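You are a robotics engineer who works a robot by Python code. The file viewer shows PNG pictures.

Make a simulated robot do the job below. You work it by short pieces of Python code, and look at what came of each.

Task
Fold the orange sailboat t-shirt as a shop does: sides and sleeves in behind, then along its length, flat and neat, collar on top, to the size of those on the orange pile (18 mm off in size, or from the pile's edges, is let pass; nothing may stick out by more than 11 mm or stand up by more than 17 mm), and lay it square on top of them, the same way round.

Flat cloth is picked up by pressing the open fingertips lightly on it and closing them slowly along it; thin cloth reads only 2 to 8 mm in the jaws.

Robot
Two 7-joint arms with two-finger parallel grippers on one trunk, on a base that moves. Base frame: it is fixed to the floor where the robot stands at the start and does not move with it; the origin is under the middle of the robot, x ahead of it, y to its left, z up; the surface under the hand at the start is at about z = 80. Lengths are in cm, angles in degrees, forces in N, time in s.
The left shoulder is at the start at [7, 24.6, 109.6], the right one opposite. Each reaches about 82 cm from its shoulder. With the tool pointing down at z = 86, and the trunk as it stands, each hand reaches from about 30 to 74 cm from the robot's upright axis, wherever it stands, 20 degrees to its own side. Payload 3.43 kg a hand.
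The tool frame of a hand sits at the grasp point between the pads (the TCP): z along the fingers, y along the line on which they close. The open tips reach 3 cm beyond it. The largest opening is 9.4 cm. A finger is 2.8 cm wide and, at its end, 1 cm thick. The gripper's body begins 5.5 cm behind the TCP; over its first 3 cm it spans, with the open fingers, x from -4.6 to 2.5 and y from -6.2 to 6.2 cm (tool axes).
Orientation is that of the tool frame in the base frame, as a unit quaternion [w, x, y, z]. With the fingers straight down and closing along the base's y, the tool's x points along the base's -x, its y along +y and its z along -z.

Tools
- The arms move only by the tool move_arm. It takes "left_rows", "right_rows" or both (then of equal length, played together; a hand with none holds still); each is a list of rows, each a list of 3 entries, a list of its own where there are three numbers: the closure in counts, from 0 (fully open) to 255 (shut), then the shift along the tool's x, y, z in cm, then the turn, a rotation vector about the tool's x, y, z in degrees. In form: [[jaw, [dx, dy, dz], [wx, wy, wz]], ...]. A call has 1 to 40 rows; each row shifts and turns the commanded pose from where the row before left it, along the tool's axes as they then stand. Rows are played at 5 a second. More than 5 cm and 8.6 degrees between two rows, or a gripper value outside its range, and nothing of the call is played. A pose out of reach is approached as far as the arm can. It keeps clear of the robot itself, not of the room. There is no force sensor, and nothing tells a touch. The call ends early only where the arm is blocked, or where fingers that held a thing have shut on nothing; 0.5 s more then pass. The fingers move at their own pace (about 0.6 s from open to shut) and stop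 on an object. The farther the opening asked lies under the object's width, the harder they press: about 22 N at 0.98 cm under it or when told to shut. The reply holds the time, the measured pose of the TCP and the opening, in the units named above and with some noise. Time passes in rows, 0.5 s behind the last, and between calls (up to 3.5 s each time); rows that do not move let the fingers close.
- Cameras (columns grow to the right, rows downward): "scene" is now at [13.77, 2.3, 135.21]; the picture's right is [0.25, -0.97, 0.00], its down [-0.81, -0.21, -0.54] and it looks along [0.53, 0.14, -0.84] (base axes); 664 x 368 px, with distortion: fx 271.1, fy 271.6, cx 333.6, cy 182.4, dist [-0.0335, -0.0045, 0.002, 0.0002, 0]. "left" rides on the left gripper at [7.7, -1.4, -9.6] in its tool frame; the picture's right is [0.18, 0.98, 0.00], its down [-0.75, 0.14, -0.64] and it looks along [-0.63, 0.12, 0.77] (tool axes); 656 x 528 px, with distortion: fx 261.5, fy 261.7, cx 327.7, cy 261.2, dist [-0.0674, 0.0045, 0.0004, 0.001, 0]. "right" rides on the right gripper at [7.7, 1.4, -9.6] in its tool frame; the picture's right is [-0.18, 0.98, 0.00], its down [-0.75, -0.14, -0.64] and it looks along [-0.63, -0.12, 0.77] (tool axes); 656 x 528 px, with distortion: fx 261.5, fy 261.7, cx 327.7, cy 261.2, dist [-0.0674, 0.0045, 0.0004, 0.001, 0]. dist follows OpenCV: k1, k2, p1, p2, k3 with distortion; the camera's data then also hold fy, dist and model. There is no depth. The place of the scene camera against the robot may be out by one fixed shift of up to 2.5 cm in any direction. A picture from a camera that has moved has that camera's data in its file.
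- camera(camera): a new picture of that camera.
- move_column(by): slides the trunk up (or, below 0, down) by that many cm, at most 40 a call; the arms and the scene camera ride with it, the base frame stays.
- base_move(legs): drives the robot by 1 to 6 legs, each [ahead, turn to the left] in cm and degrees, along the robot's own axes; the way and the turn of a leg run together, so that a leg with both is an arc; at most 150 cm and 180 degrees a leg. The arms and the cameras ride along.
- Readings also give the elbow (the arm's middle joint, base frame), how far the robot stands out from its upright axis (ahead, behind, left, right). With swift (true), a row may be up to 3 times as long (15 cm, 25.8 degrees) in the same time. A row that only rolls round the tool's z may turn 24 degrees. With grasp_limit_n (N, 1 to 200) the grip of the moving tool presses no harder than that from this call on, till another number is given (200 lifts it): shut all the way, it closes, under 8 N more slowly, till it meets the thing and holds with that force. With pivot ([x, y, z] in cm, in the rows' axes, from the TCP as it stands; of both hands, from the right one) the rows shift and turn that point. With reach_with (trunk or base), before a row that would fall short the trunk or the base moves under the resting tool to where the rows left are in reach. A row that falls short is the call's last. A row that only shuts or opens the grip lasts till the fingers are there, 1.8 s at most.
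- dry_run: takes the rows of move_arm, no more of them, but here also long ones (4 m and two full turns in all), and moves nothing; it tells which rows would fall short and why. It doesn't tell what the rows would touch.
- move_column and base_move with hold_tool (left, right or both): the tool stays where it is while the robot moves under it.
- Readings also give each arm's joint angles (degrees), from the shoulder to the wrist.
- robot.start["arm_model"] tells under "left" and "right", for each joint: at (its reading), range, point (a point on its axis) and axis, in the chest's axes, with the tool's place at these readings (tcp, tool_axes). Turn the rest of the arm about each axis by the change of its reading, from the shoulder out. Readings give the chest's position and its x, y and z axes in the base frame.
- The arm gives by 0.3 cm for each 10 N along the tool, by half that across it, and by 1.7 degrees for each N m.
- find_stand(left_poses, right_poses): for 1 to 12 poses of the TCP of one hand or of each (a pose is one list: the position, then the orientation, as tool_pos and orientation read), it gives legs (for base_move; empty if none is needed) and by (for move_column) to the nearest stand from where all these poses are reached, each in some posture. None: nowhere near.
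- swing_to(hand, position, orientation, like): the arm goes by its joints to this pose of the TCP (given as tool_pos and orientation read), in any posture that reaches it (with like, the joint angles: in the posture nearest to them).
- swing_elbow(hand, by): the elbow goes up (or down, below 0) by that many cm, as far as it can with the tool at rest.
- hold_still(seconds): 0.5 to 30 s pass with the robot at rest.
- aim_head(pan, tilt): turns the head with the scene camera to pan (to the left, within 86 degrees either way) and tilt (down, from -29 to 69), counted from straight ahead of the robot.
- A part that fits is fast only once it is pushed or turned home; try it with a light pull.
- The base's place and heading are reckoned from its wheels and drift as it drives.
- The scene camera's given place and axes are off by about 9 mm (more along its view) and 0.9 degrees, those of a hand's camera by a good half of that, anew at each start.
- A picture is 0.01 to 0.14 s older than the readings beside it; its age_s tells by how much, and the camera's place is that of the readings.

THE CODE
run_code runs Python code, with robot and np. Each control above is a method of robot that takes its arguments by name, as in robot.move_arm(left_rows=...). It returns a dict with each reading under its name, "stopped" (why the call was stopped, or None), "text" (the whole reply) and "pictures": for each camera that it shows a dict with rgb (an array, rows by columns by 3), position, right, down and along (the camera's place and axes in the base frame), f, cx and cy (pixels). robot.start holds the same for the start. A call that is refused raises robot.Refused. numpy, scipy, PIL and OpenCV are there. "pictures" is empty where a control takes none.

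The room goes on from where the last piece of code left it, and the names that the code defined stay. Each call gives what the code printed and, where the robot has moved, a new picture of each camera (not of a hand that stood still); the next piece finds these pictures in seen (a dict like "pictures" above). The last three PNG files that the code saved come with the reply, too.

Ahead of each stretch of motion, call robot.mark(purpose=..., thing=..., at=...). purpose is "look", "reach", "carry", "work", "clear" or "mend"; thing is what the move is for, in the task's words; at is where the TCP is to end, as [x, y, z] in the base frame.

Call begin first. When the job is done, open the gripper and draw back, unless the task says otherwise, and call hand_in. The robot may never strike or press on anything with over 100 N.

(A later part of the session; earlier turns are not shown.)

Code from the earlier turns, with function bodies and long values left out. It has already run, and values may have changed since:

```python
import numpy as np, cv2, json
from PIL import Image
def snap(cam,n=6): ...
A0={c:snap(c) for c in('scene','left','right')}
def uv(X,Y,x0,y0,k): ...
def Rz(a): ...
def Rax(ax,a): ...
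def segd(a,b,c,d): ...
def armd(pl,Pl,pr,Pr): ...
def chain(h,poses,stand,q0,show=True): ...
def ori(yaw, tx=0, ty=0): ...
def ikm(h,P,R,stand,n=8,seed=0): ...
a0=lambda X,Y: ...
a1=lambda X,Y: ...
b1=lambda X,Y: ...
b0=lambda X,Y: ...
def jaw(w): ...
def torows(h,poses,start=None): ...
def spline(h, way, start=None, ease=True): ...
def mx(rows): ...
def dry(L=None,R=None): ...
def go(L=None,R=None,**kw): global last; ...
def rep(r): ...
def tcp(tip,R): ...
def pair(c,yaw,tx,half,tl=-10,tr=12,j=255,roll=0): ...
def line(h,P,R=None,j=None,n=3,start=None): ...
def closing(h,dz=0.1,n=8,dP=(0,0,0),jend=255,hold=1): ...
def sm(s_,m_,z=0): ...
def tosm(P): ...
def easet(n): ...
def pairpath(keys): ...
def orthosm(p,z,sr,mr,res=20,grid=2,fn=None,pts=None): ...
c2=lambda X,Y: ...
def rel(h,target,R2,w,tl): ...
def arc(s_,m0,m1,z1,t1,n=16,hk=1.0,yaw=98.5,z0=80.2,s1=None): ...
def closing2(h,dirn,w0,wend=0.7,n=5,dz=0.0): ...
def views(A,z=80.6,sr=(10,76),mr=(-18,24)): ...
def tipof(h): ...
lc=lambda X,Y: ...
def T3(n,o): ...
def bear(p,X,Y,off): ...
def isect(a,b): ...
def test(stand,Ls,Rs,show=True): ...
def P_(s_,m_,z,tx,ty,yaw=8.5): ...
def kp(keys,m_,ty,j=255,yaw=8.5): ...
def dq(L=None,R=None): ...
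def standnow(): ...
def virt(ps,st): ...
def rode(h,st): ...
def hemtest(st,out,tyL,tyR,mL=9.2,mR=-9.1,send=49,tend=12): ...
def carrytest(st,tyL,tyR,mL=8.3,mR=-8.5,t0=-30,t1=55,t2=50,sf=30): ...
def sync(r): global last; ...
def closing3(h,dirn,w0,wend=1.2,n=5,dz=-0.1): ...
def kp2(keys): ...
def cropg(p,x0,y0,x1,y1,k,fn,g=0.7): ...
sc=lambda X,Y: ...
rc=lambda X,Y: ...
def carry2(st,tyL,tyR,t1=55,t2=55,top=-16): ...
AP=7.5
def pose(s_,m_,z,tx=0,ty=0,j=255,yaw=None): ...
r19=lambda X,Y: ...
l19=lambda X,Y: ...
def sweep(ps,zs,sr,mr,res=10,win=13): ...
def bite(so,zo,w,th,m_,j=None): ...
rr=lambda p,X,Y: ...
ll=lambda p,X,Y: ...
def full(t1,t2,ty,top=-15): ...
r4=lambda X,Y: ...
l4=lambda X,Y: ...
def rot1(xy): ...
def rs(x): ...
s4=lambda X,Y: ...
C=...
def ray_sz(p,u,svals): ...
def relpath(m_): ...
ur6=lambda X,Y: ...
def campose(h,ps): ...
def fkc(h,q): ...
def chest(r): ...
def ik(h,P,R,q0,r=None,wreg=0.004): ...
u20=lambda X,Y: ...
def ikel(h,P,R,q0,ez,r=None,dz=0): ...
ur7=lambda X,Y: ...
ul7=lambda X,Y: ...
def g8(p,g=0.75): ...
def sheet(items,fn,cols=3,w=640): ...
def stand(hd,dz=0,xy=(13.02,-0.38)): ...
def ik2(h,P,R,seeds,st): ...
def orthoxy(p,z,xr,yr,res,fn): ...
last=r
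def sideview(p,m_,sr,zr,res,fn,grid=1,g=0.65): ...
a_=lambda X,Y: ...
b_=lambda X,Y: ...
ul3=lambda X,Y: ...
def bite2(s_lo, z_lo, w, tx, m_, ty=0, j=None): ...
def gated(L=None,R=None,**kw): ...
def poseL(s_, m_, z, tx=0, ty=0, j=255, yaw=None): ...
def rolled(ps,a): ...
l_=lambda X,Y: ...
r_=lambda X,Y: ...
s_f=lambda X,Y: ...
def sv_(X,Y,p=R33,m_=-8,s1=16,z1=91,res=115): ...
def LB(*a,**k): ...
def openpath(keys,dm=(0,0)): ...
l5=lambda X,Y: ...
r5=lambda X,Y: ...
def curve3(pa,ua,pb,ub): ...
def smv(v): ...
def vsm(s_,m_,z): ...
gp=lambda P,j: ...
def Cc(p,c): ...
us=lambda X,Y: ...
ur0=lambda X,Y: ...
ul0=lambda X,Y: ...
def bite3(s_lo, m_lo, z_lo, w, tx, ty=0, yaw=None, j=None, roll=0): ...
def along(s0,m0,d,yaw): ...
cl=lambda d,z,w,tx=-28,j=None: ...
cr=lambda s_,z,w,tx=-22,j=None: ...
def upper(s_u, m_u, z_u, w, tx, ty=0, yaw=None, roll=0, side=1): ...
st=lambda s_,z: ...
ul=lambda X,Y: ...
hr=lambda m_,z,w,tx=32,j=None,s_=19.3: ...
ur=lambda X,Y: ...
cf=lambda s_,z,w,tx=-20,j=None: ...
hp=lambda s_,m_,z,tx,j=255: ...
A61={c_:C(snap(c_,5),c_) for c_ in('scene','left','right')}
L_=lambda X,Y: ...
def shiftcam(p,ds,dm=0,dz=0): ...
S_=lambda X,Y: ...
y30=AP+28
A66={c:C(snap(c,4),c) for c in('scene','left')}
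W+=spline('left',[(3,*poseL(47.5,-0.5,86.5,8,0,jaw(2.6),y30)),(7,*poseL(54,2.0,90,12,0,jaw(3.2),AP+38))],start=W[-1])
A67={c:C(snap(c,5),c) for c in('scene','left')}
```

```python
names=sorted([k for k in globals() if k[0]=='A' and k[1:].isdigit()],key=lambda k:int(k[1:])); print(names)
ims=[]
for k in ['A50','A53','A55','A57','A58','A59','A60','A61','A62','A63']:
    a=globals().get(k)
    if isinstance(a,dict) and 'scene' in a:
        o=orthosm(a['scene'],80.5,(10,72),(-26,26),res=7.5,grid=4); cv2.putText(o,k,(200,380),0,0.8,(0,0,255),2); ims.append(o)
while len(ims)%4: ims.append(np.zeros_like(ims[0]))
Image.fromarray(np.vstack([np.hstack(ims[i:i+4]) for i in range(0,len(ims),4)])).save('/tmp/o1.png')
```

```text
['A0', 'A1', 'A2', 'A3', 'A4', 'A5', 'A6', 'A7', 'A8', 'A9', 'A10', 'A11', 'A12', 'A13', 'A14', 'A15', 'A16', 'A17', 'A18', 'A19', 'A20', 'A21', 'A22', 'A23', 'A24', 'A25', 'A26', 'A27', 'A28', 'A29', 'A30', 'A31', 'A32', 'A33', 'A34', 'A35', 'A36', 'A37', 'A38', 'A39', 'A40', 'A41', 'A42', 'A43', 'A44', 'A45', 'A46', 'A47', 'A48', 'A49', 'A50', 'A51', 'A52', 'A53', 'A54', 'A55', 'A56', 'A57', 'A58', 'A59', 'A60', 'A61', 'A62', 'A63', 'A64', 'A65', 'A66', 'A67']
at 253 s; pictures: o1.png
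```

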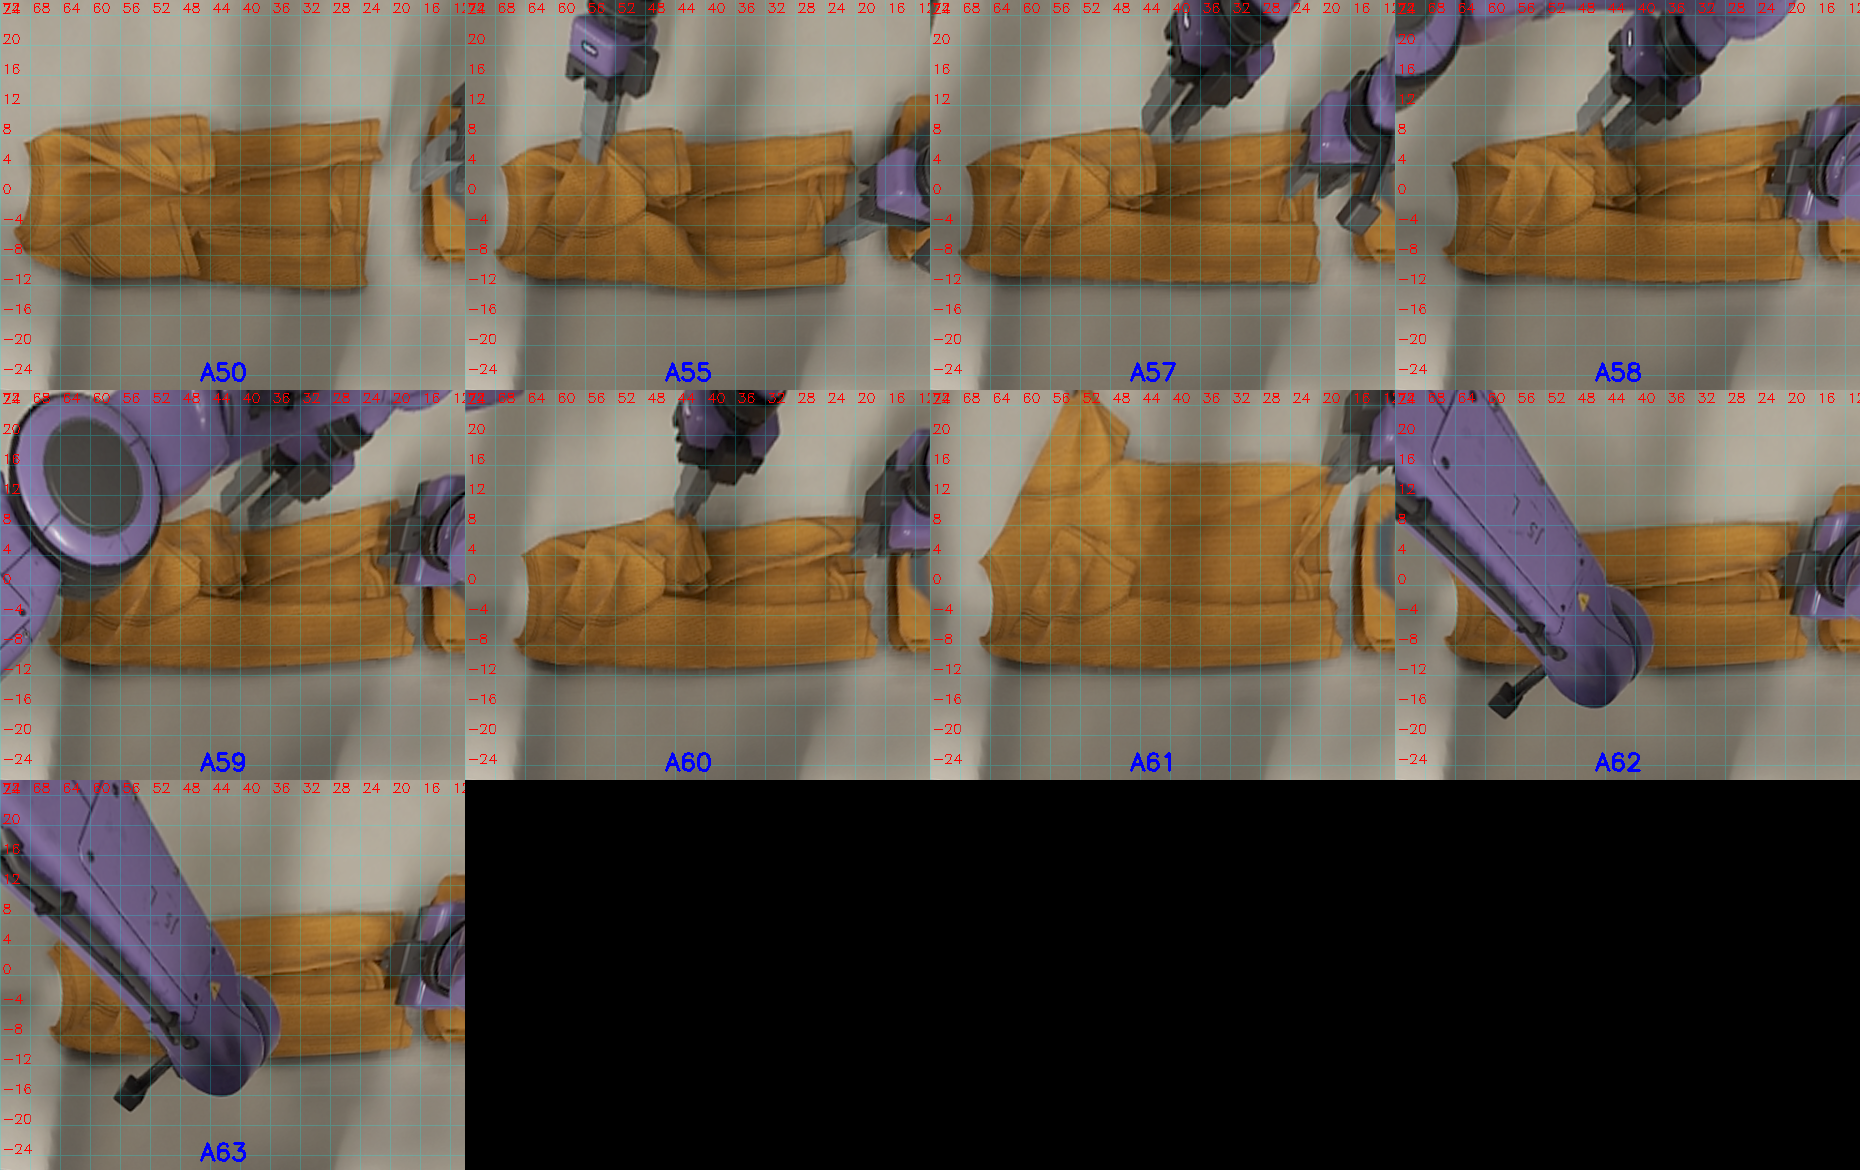

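```python
orthosm(A61['scene'],80.7,(36,70),(-14,34),res=24,fn='/tmp/o1.png')
a=A0['scene'] if 'scene' in A0 else A0
print(type(A0), list(A0.keys())[:10])
try:
    orthosm(C(a,'scene'),80.3,(14,84),(-36,36),res=16,fn='/tmp/o2.png')
except Exception as e: print(e)
```

```text
<class 'dict'> ['scene', 'left', 'right']
at 253 s; pictures: o1.png, o2.png
```

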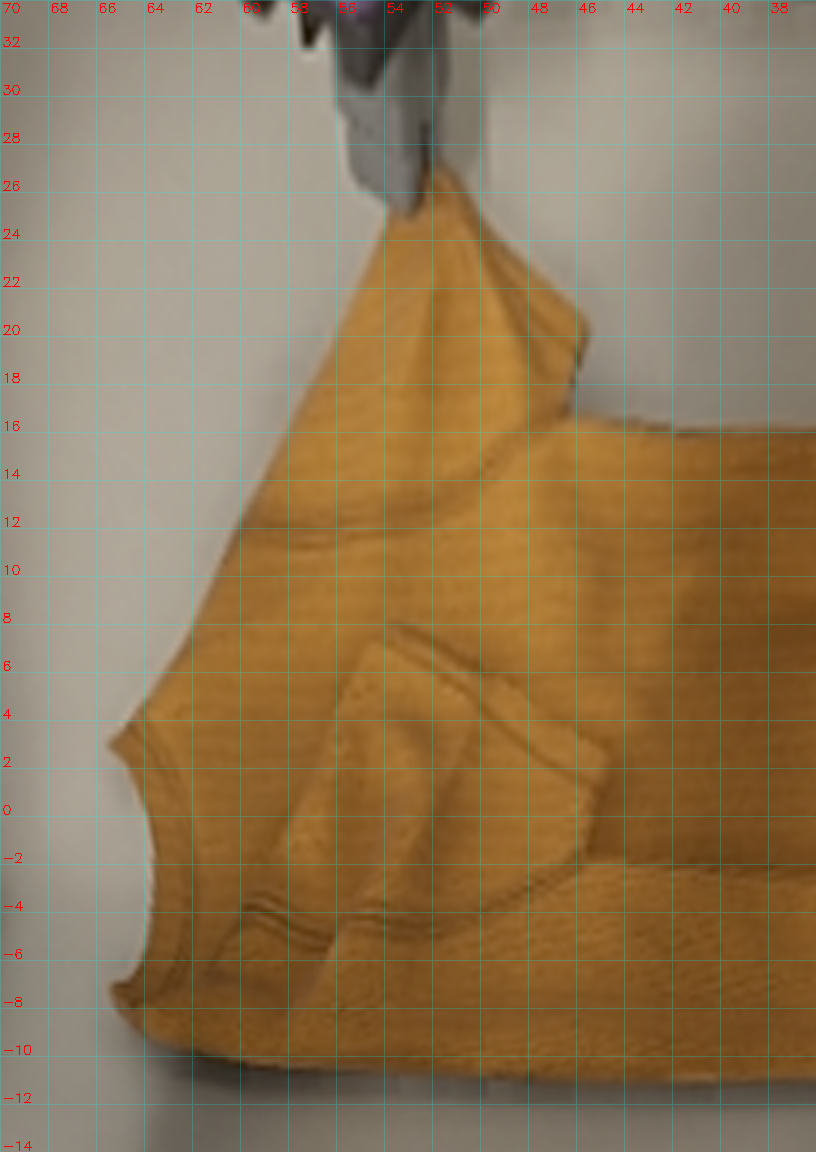

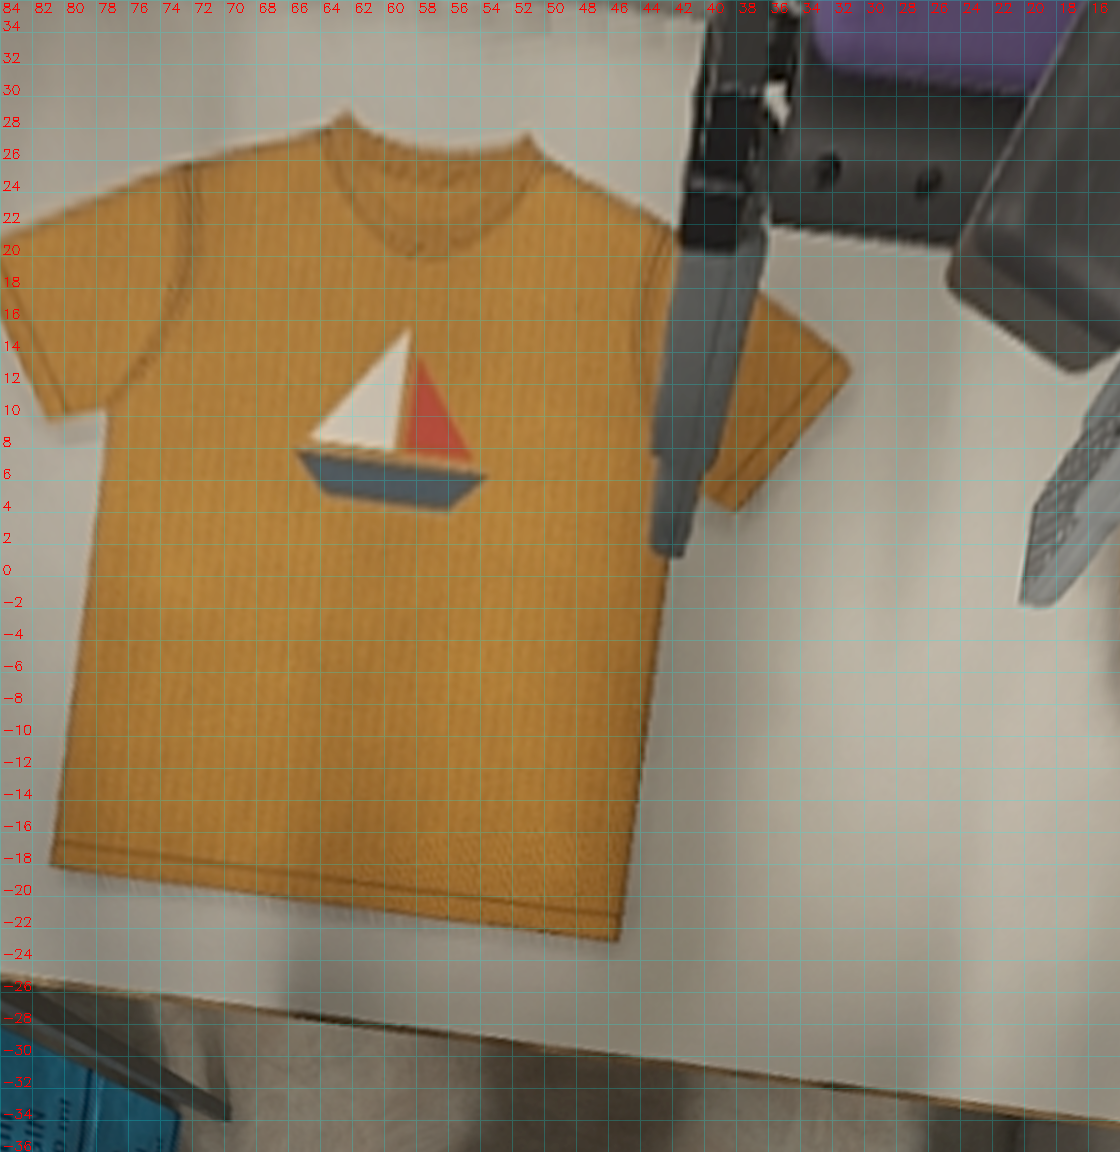

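```python
for yw,txe,tye in[(33,35,0),(25,35,0),(15,35,0),(25,35,10),(25,25,0),(33,25,10)]:
    y=AP+yw
    W=spline('left',[(5,*poseL(48.6,-3.5,86.5,12,0,jaw(3.8),y)),(8,*poseL(48.3,-4.2,82.2,12,0,jaw(3.8),y)),(14,*poseL(52,-7,85,20,tye/2,255,y)),(20,*poseL(52.6,-9.2,81.6,txe,tye,255,y))])
    q,e,el=ik('left',W[-1][0],W[-1][1],np.array(last['left_joint angles']))
    print(yw,txe,tye,dq(W)[:150],q.round(0),round(e,2),el.round(0))
```

```text
33 35 0 left hand would fall short: row 15, 16, 17, 18, 19 (row 15: joint 4 at its end (1 is at the shoulder); short by 0.6 cm and 2.0 degrees; the last pose  [  92.   61.   61.  144. -122.  -57.  -23.] 3.56 [[ 21.  17. 110.]
 [ 22.  24. 110.]
 [ 26.  31. 110.]
 [ 39.  47. 109.]
 [ 42.  37. 105.]
 [ 42.  15.  98.]
 [ 44.  13.  94.]]
25 35 0 left hand would fall short: row 16, 17, 18, 19 (row 16: joint 4 at its end (1 is at the shoulder); short by 0.7 cm and 2.0 degrees; the last pose is i [  93.   65.   61.  144. -117.  -51.  -39.] 2.73 [[ 21.  17. 110.]
 [ 22.  24. 110.]
 [ 26.  31. 110.]
 [ 38.  48. 109.]
 [ 41.  38. 105.]
 [ 43.  17.  99.]
 [ 45.  14.  94.]]
15 35 0 left hand would fall short: row 17, 18, 19 (row 17: joint 4 at its end (1 is at the shoulder); short by 0.7 cm and 2.0 degrees; the last pose is in re [  93.   69.   62.  144. -107.  -47.  -59.] 1.39 [[ 21.  17. 110.]
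 [ 22.  24. 110.]
 [ 25.  32. 110.]
 [ 36.  49. 109.]
 [ 40.  40. 105.]
 [ 44.  18.  99.]
 [ 45.  15.  95.]]
25 35 10 left hand would fall short: row 18 (row 18: joint 4 at its end (1 is at the shoulder); short by 1.1 cm and 3.0 degrees; the last pose is in reach with [  92.   73.   63.  144. -101.  -46.  -60.] 0.36 [[ 21.  17. 110.]
 [ 22.  24. 110.]
 [ 25.  32. 110.]
 [ 34.  50. 109.]
 [ 39.  41. 105.]
 [ 44.  19.  99.]
 [ 45.  16.  95.]]
25 25 0 left hand would fall short: row 16, 17, 18 (row 16: joint 4 at its end (1 is at the shoulder); short by 0.4 cm and 0.0 degrees; the last pose is in re [  96.   59.   65.  144. -102.  -65.  -34.] 1.11 [[ 21.  17. 110.]
 [ 22.  24. 110.]
 [ 26.  31. 110.]
 [ 40.  46. 110.]
 [ 43.  36. 107.]
 [ 43.  14. 101.]
 [ 44.  12.  96.]]
33 25 10 every row is in reach [ 94.  65.  67. 144. -96. -60. -39.] 0.0 [[ 21.  17. 110.]
 [ 22.  24. 110.]
 [ 26.  31. 110.]
 [ 38.  48. 109.]
 [ 42.  38. 106.]
 [ 44.  16. 101.]
 [ 45.  14.  96.]]
at 253 s; pictures: scene
```

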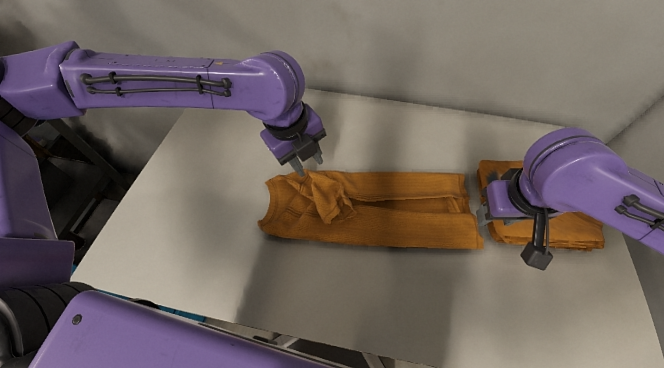

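```python
y33=AP+33
W=spline('left',[(6,*poseL(48.4,-4.0,86.5,10,8,jaw(3.8),y33))])
robot.mark(purpose='mend',thing='far sleeve of the orange sailboat t-shirt',at=poseL(48.3,-4.2,82.2,10,8,jaw(3.8),y33)[0].tolist())
r=gated(W)
A68={c:C(snap(c,5),c) for c in('scene','left')}
cropg(A68['left'],170,30,470,300,5,'/tmp/o2.png')
orthosm(A68['left'],82.5,(40,60),(-12,8),res=55,grid=1,fn='/tmp/o1.png')
```

```text
every row is in reach {'left': (np.float64(1.96), np.float64(2.39))}
t 254.4 stopped None chest [13.01, -0.39, 109.61]
left [52.86  3.8  89.52] off [0.02 0.05 0.09] [ 0.2 -0.1 -0. ] w 3.61 q [103.4, 43.4, 74.0, 123.6, -61.8, -78.6, -36.4] elbow [45.2, 40.1, 114.2]
right [ 52.56 -26.2   92.88] off [ 0.01 -0.   -0.03] [-0.1  0.1  0.2] w 3.47 q [102.3, 68.7, 80.7, 134.3, -65.8, -106.7, 87.4] elbow [29.8, -52.1, 112.0]
at 254 s; pictures: scene, left, o2.png, o1.png
```

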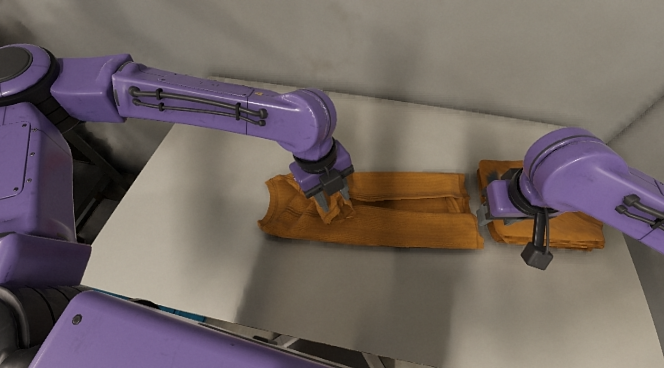

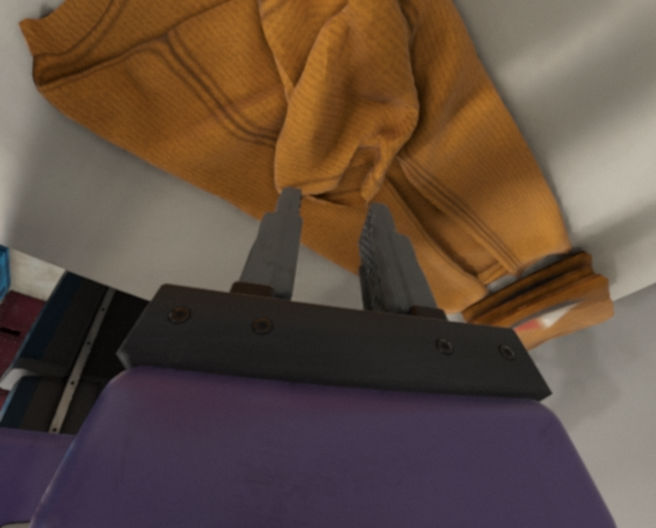

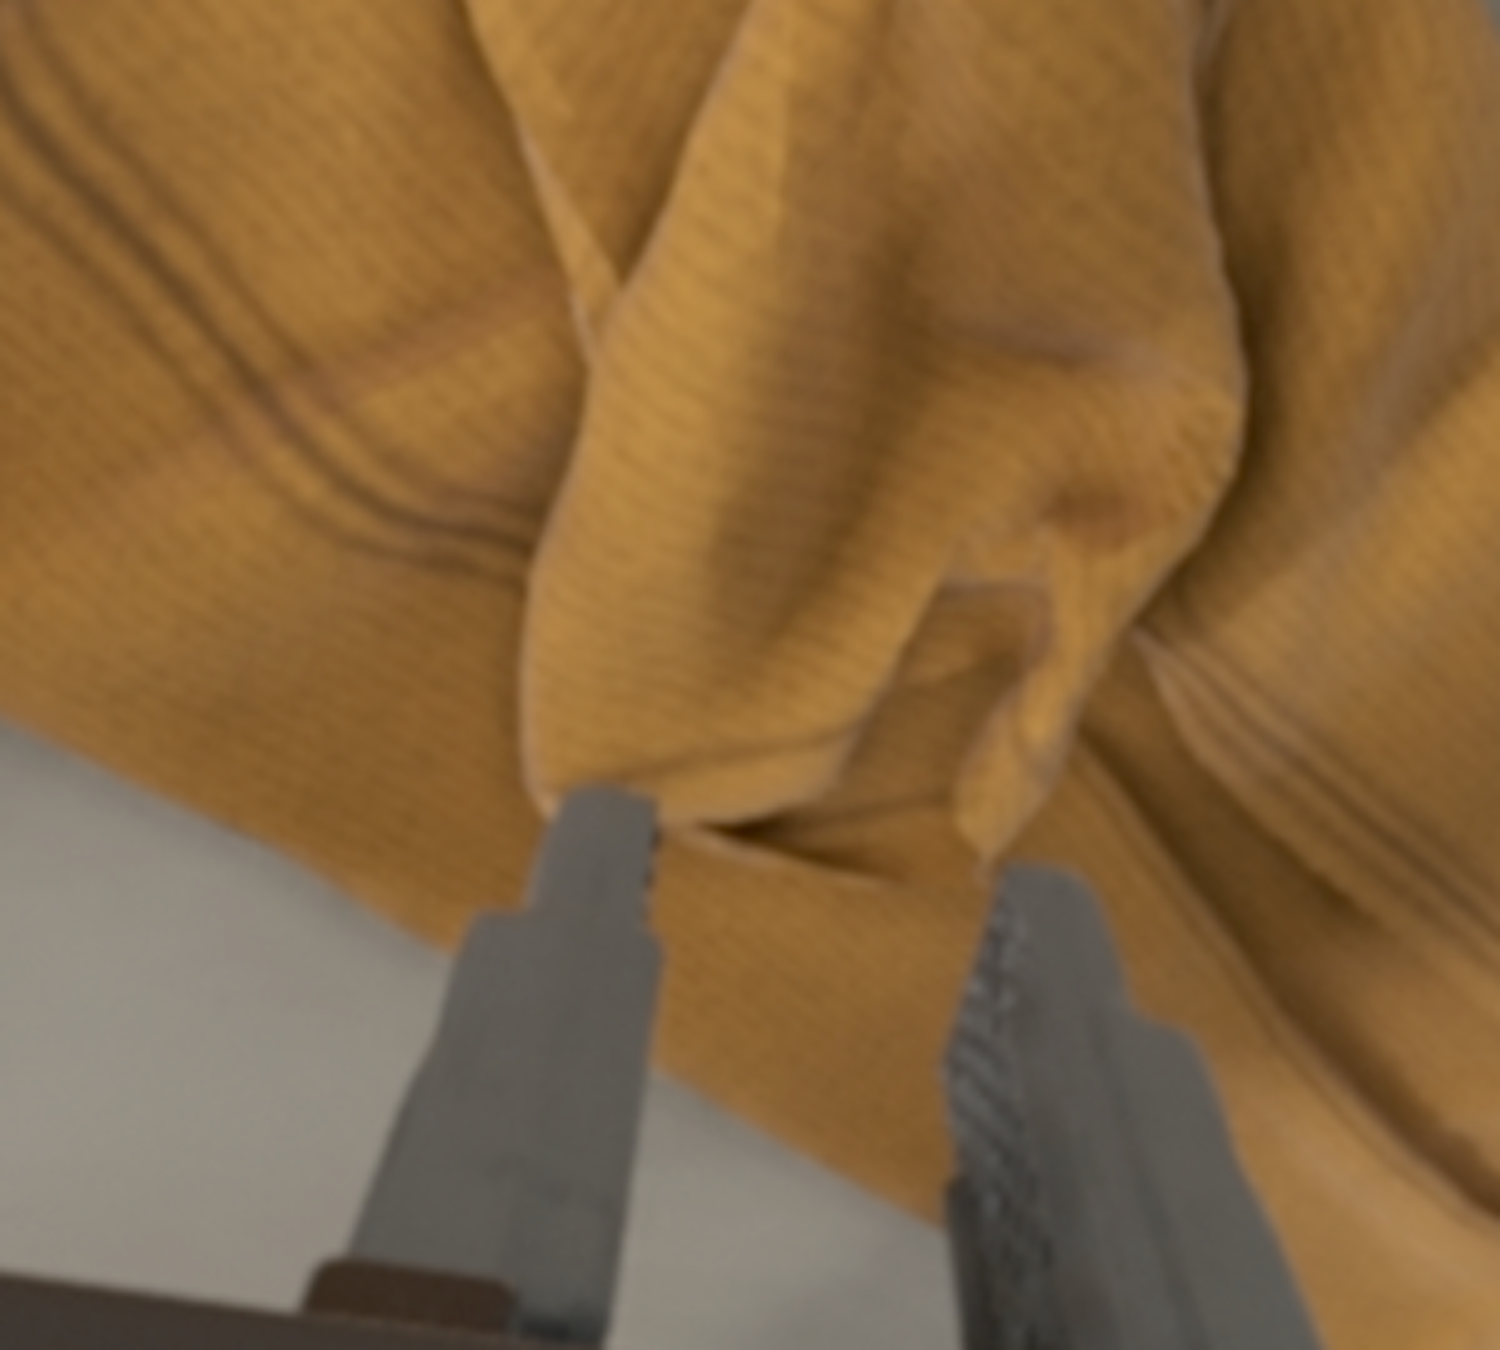

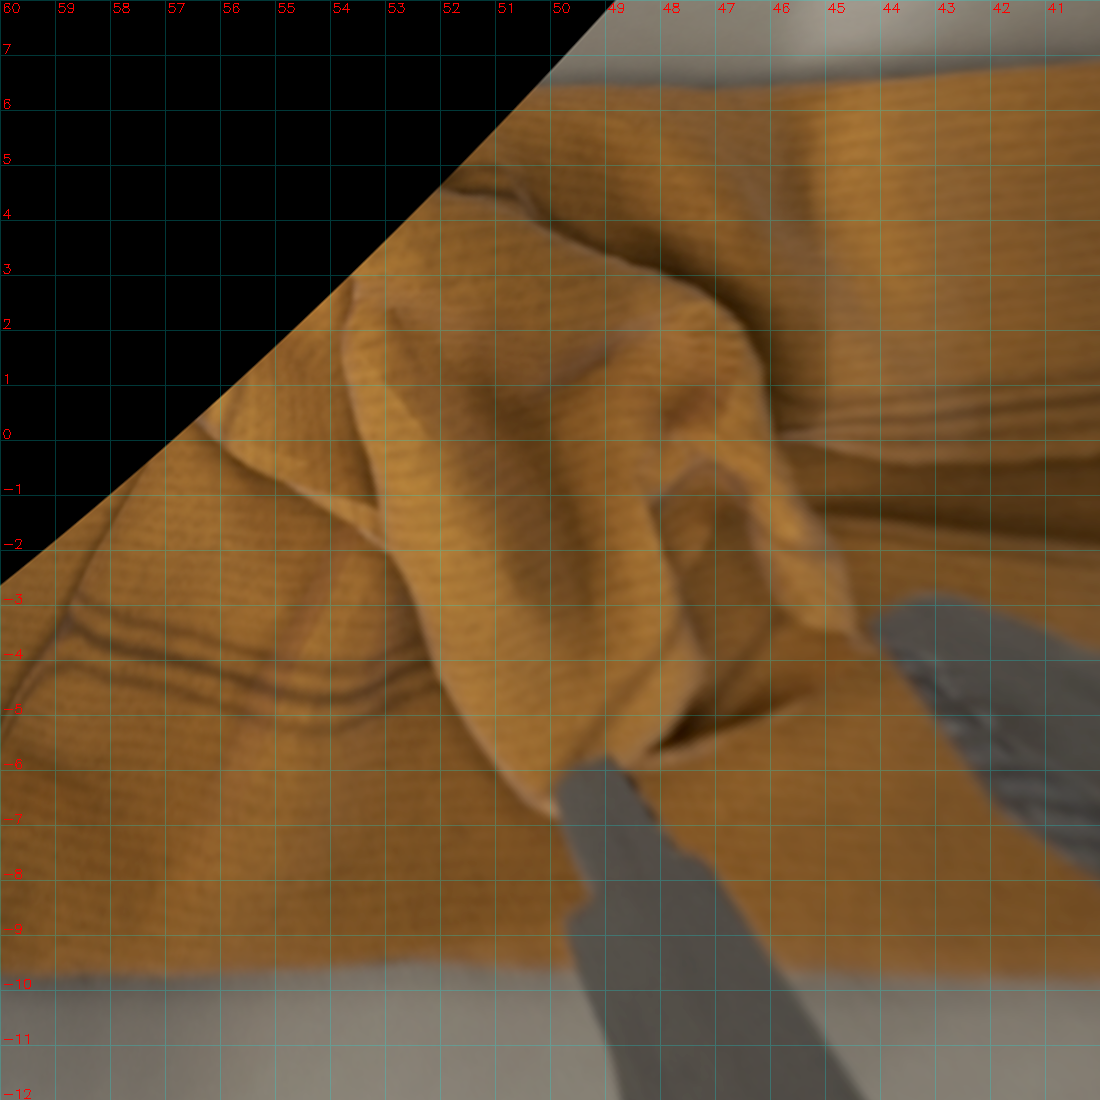

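```python
g0=poseL(49.9,-5.15,81.75,12,8,jaw(3.3),y33)
W=spline('left',[(2,*poseL(49.9,-5.3,84.6,12,8,jaw(3.5),y33)),(5,*g0)])
W+=spline('left',[(4,*poseL(50.1,-5.3,81.5,12,8,255,y33)),(6,*poseL(50.1,-5.3,81.5,12,8,255,y33))],start=W[-1],ease=False)
W+=spline('left',[(3,*poseL(50.6,-5.4,83.8,12,6,255,y33))],start=W[-1])
robot.mark(purpose='mend',thing='far sleeve of the orange sailboat t-shirt',at=W[-1][0].tolist())
r=gated(W)
A69={c:C(snap(c,3),c) for c in('scene','left')}
cropg(A69['left'],170,30,470,300,4,'/tmp/o2.png')
```

```text
every row is in reach {'left': (np.float64(1.71), np.float64(1.29))}
t 259.1 stopped None chest [13.01, -0.38, 109.57]
left [51.03  5.86 86.76] off [0.01 0.1  0.04] [-0.2  0.1  0.1] w 0.28 q [101.5, 48.6, 70.6, 130.4, -72.1, -75.0, -34.2] elbow [43.8, 42.3, 112.8]
right [ 52.55 -26.2   92.88] off [-0.   -0.   -0.03] [-0.1  0.1  0.1] w 3.47 q [102.3, 68.7, 80.7, 134.3, -65.7, -106.7, 87.4] elbow [29.8, -52.1, 111.9]
at 259 s; pictures: scene, left, o2.png
```

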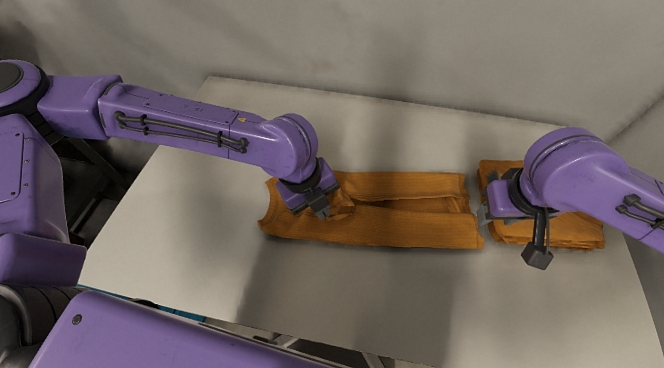

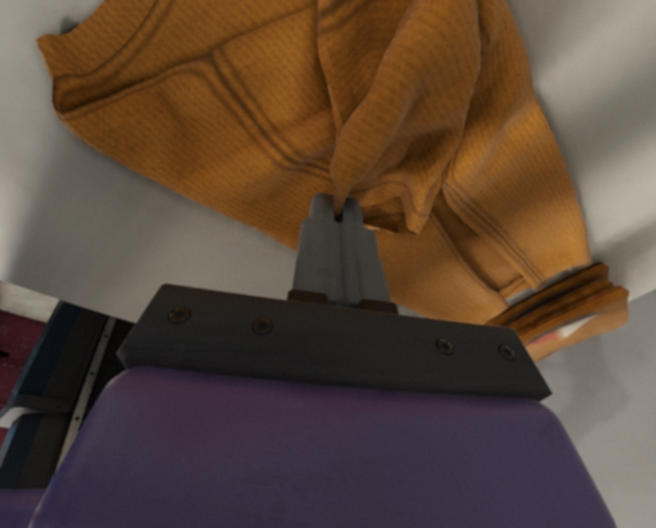

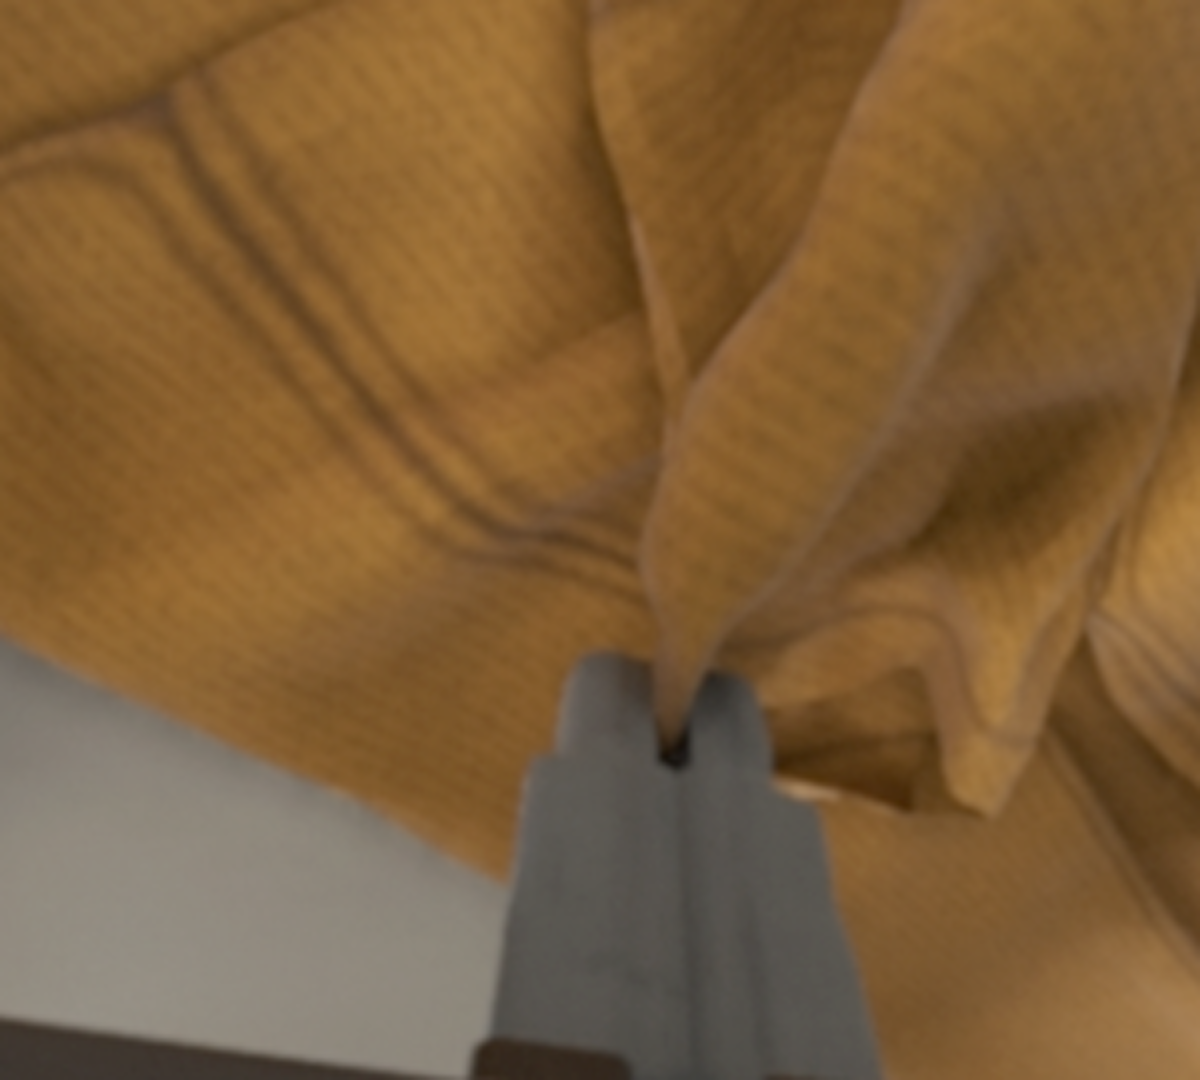

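```python
W=spline('left',[(4,*poseL(52.2,-4.0,89,12,2,255,y33)),(8,*poseL(53.4,-0.8,93.3,12,-4,255,y33))])
robot.mark(purpose='mend',thing='far sleeve of the orange sailboat t-shirt',at=W[-1][0].tolist())
r=gated(W)
A70={c:C(snap(c,4),c) for c in('scene','left','right')}
cropg(A70['scene'],235,120,395,260,9,'/tmp/o1.png')
cropg(A70['left'],100,0,520,320,3,'/tmp/o2.png')
```

```text
every row is in reach {'left': (np.float64(1.75), np.float64(1.89))}
t 261.2 stopped None chest [13.03, -0.38, 109.61]
left [54.88  8.88 96.32] off [0.07 0.08 0.09] [ 0.1  0.1 -0.2] w 0.28 q [114.7, 50.7, 75.2, 128.3, -57.8, -90.4, -32.6] elbow [41.8, 43.1, 117.5]
right [ 52.57 -26.2   92.86] off [ 0.02 -0.   -0.05] [-0.1  0.2  0.2] w 3.47 q [102.3, 68.7, 80.7, 134.3, -65.8, -106.7, 87.4] elbow [29.8, -52.1, 112.0]
at 261 s; pictures: scene, left, o1.png, o2.png
```

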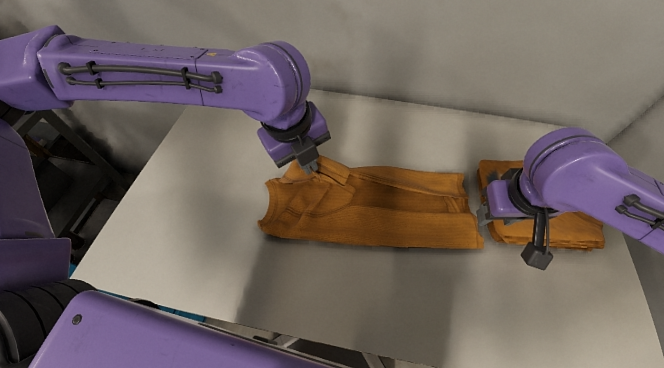

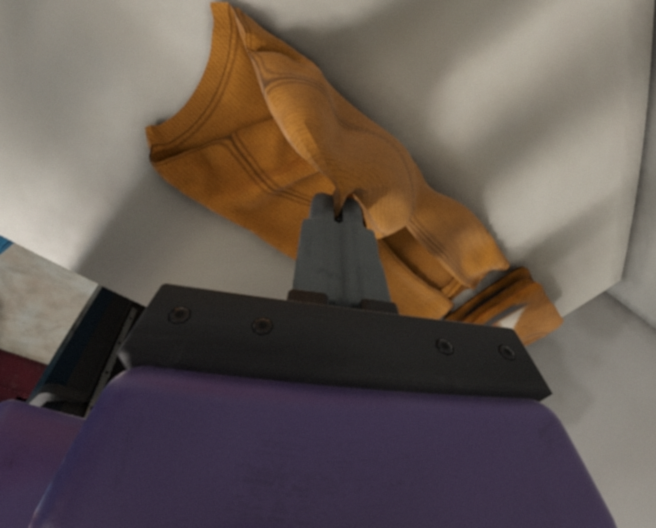

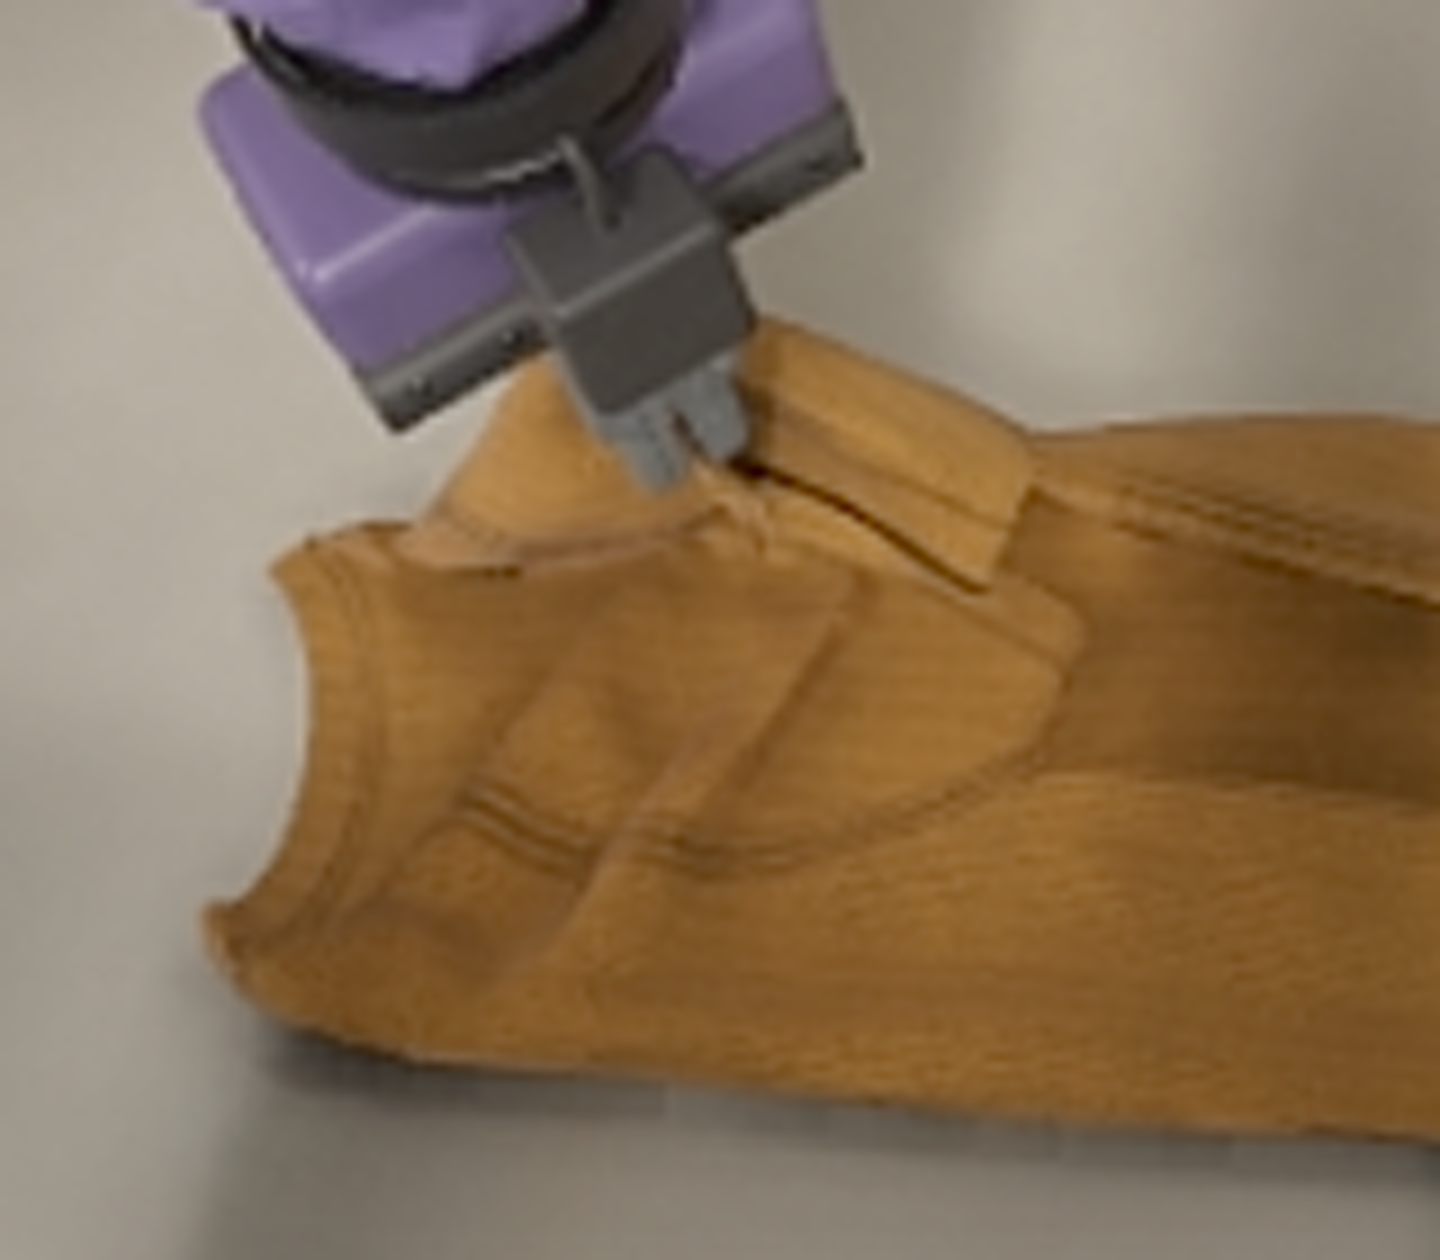

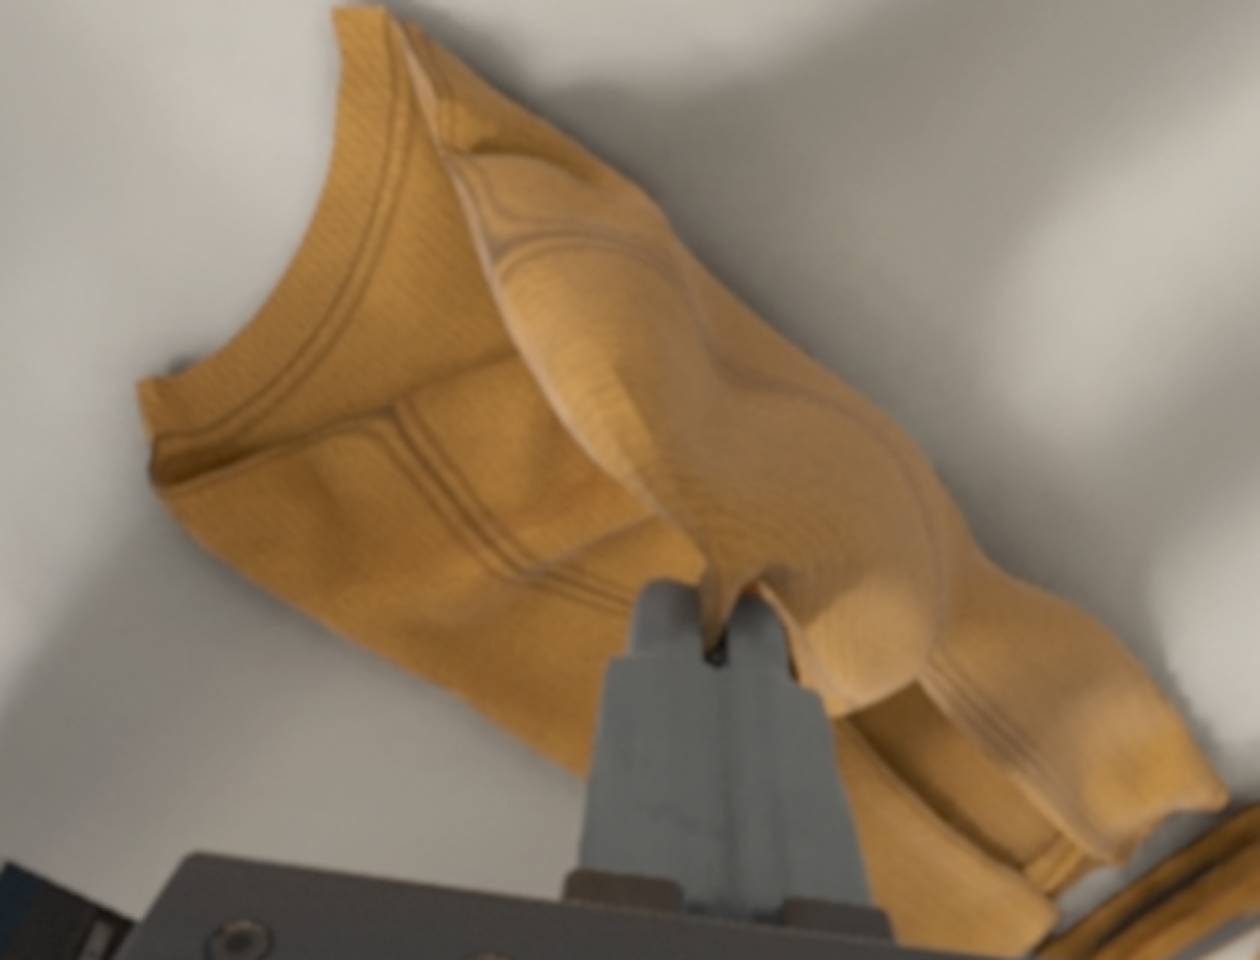

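```python
orthosm(A70['left'],80.6,(30,68),(-13,13),res=40,grid=1,fn='/tmp/o1.png')
print(tosm(A70['left']['position']),A70['left']['position'][2])
Sc=shiftcam(A70['scene'],-0.95)
T3('junction',[(A70['left'],uv(497,255,100,0,3)),(Sc,uv(440,515,235,120,9))])
T3('cuff bottom',[(A70['left'],uv(840,712,100,0,3)),(Sc,uv(988,582,235,120,9))])
T3('armpit',[(A70['left'],uv(920,680,100,0,3)),(Sc,uv(1035,490,235,120,9))])
```

```text
[60.42034421  2.014099  ] 105.84352772321806
junction [59.5   1.42] z 85.32 err 0.8
cuff bottom [46.18 -1.12] z 88.19 err 4.5
armpit [45.28  1.12] z 88.56 err 3.6
at 261 s; pictures: o1.png
```

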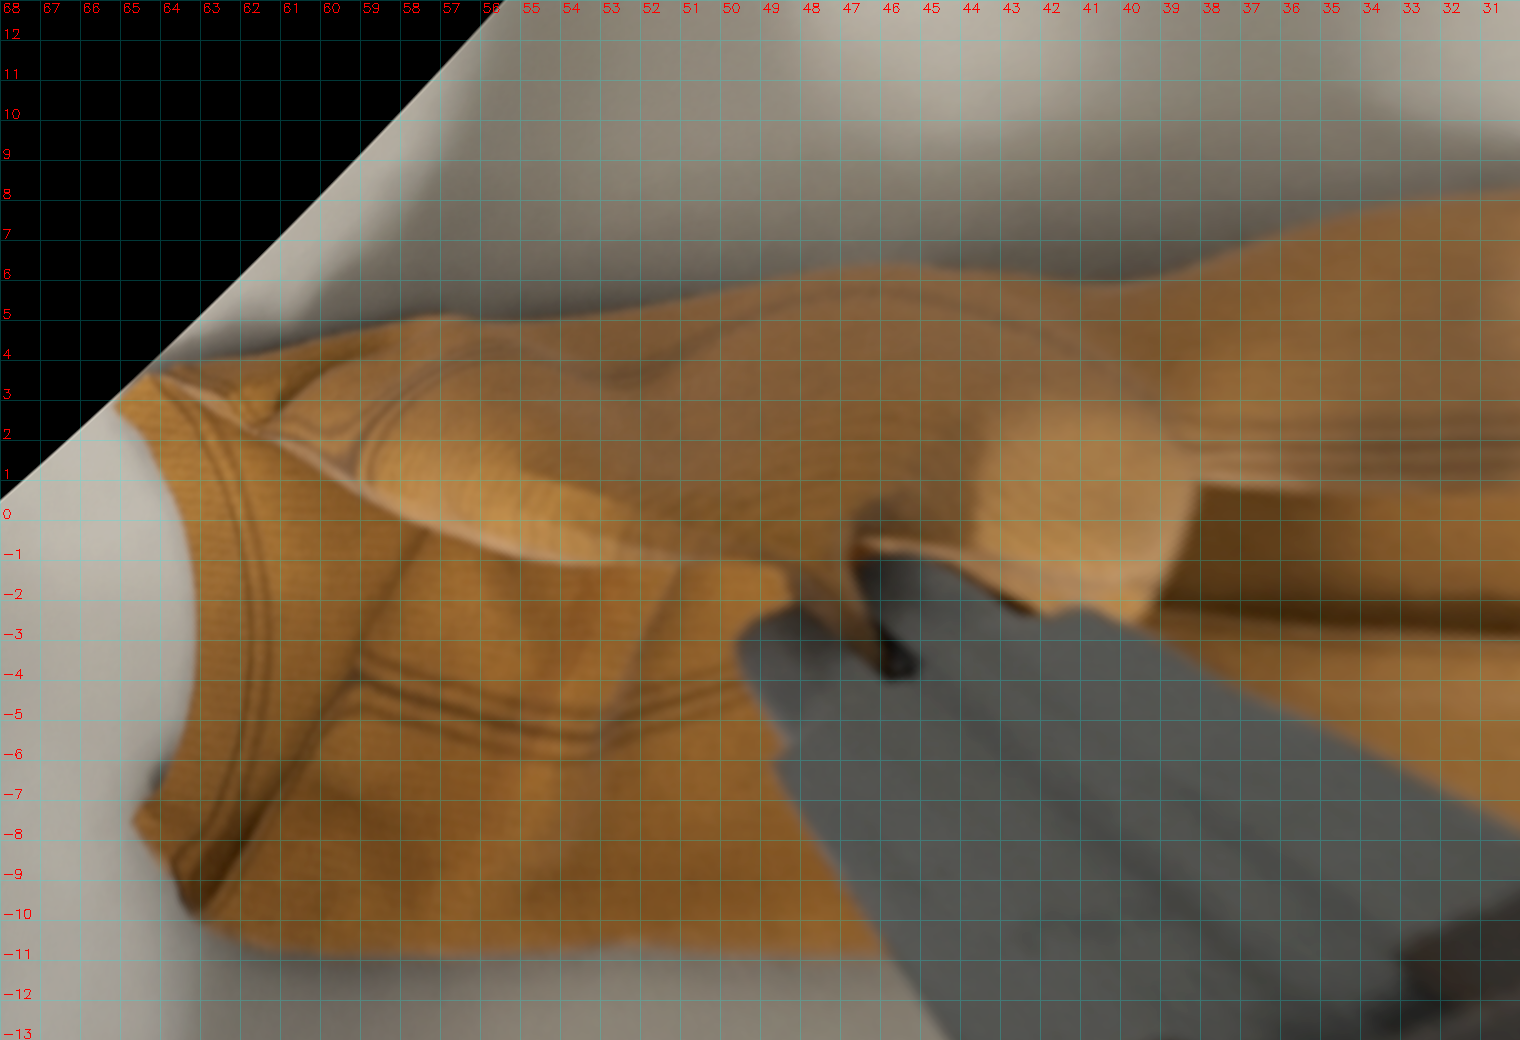

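```python
W=spline('left',[(6,*poseL(53.8,5.2,93.6,12,-14,255,y33))])
robot.mark(purpose='mend',thing='far sleeve of the orange sailboat t-shirt',at=W[-1][0].tolist())
r=gated(W)
A71={c:C(snap(c,4),c) for c in('scene','left')}
cropg(A71['scene'],235,120,475,260,7,'/tmp/o2.png')
orthosm(A71['left'],80.6,(16,68),(-13,16),res=32,grid=1,fn='/tmp/o1.png')
print(tosm(A71['left']['position']),A71['left']['position'][2])
```

```text
every row is in reach {'left': (np.float64(1.28), np.float64(2.3))}
t 263.0 stopped None chest [13.03, -0.4, 109.61]
left [60.36  9.68 96.51] off [0.03 0.05 0.06] [-0.1  0.1 -0.1] w 0.28 q [116.1, 45.4, 71.7, 121.0, -64.4, -92.6, -32.0] elbow [43.1, 41.1, 118.6]
right [ 52.57 -26.21  92.87] off [ 0.02 -0.01 -0.04] [-0.1  0.1  0.2] w 3.47 q [102.3, 68.7, 80.7, 134.3, -65.8, -106.7, 87.4] elbow [29.8, -52.1, 112.0]
[59.70029726  5.89964391] 106.95251941589825
at 263 s; pictures: scene, left, o2.png, o1.png
```

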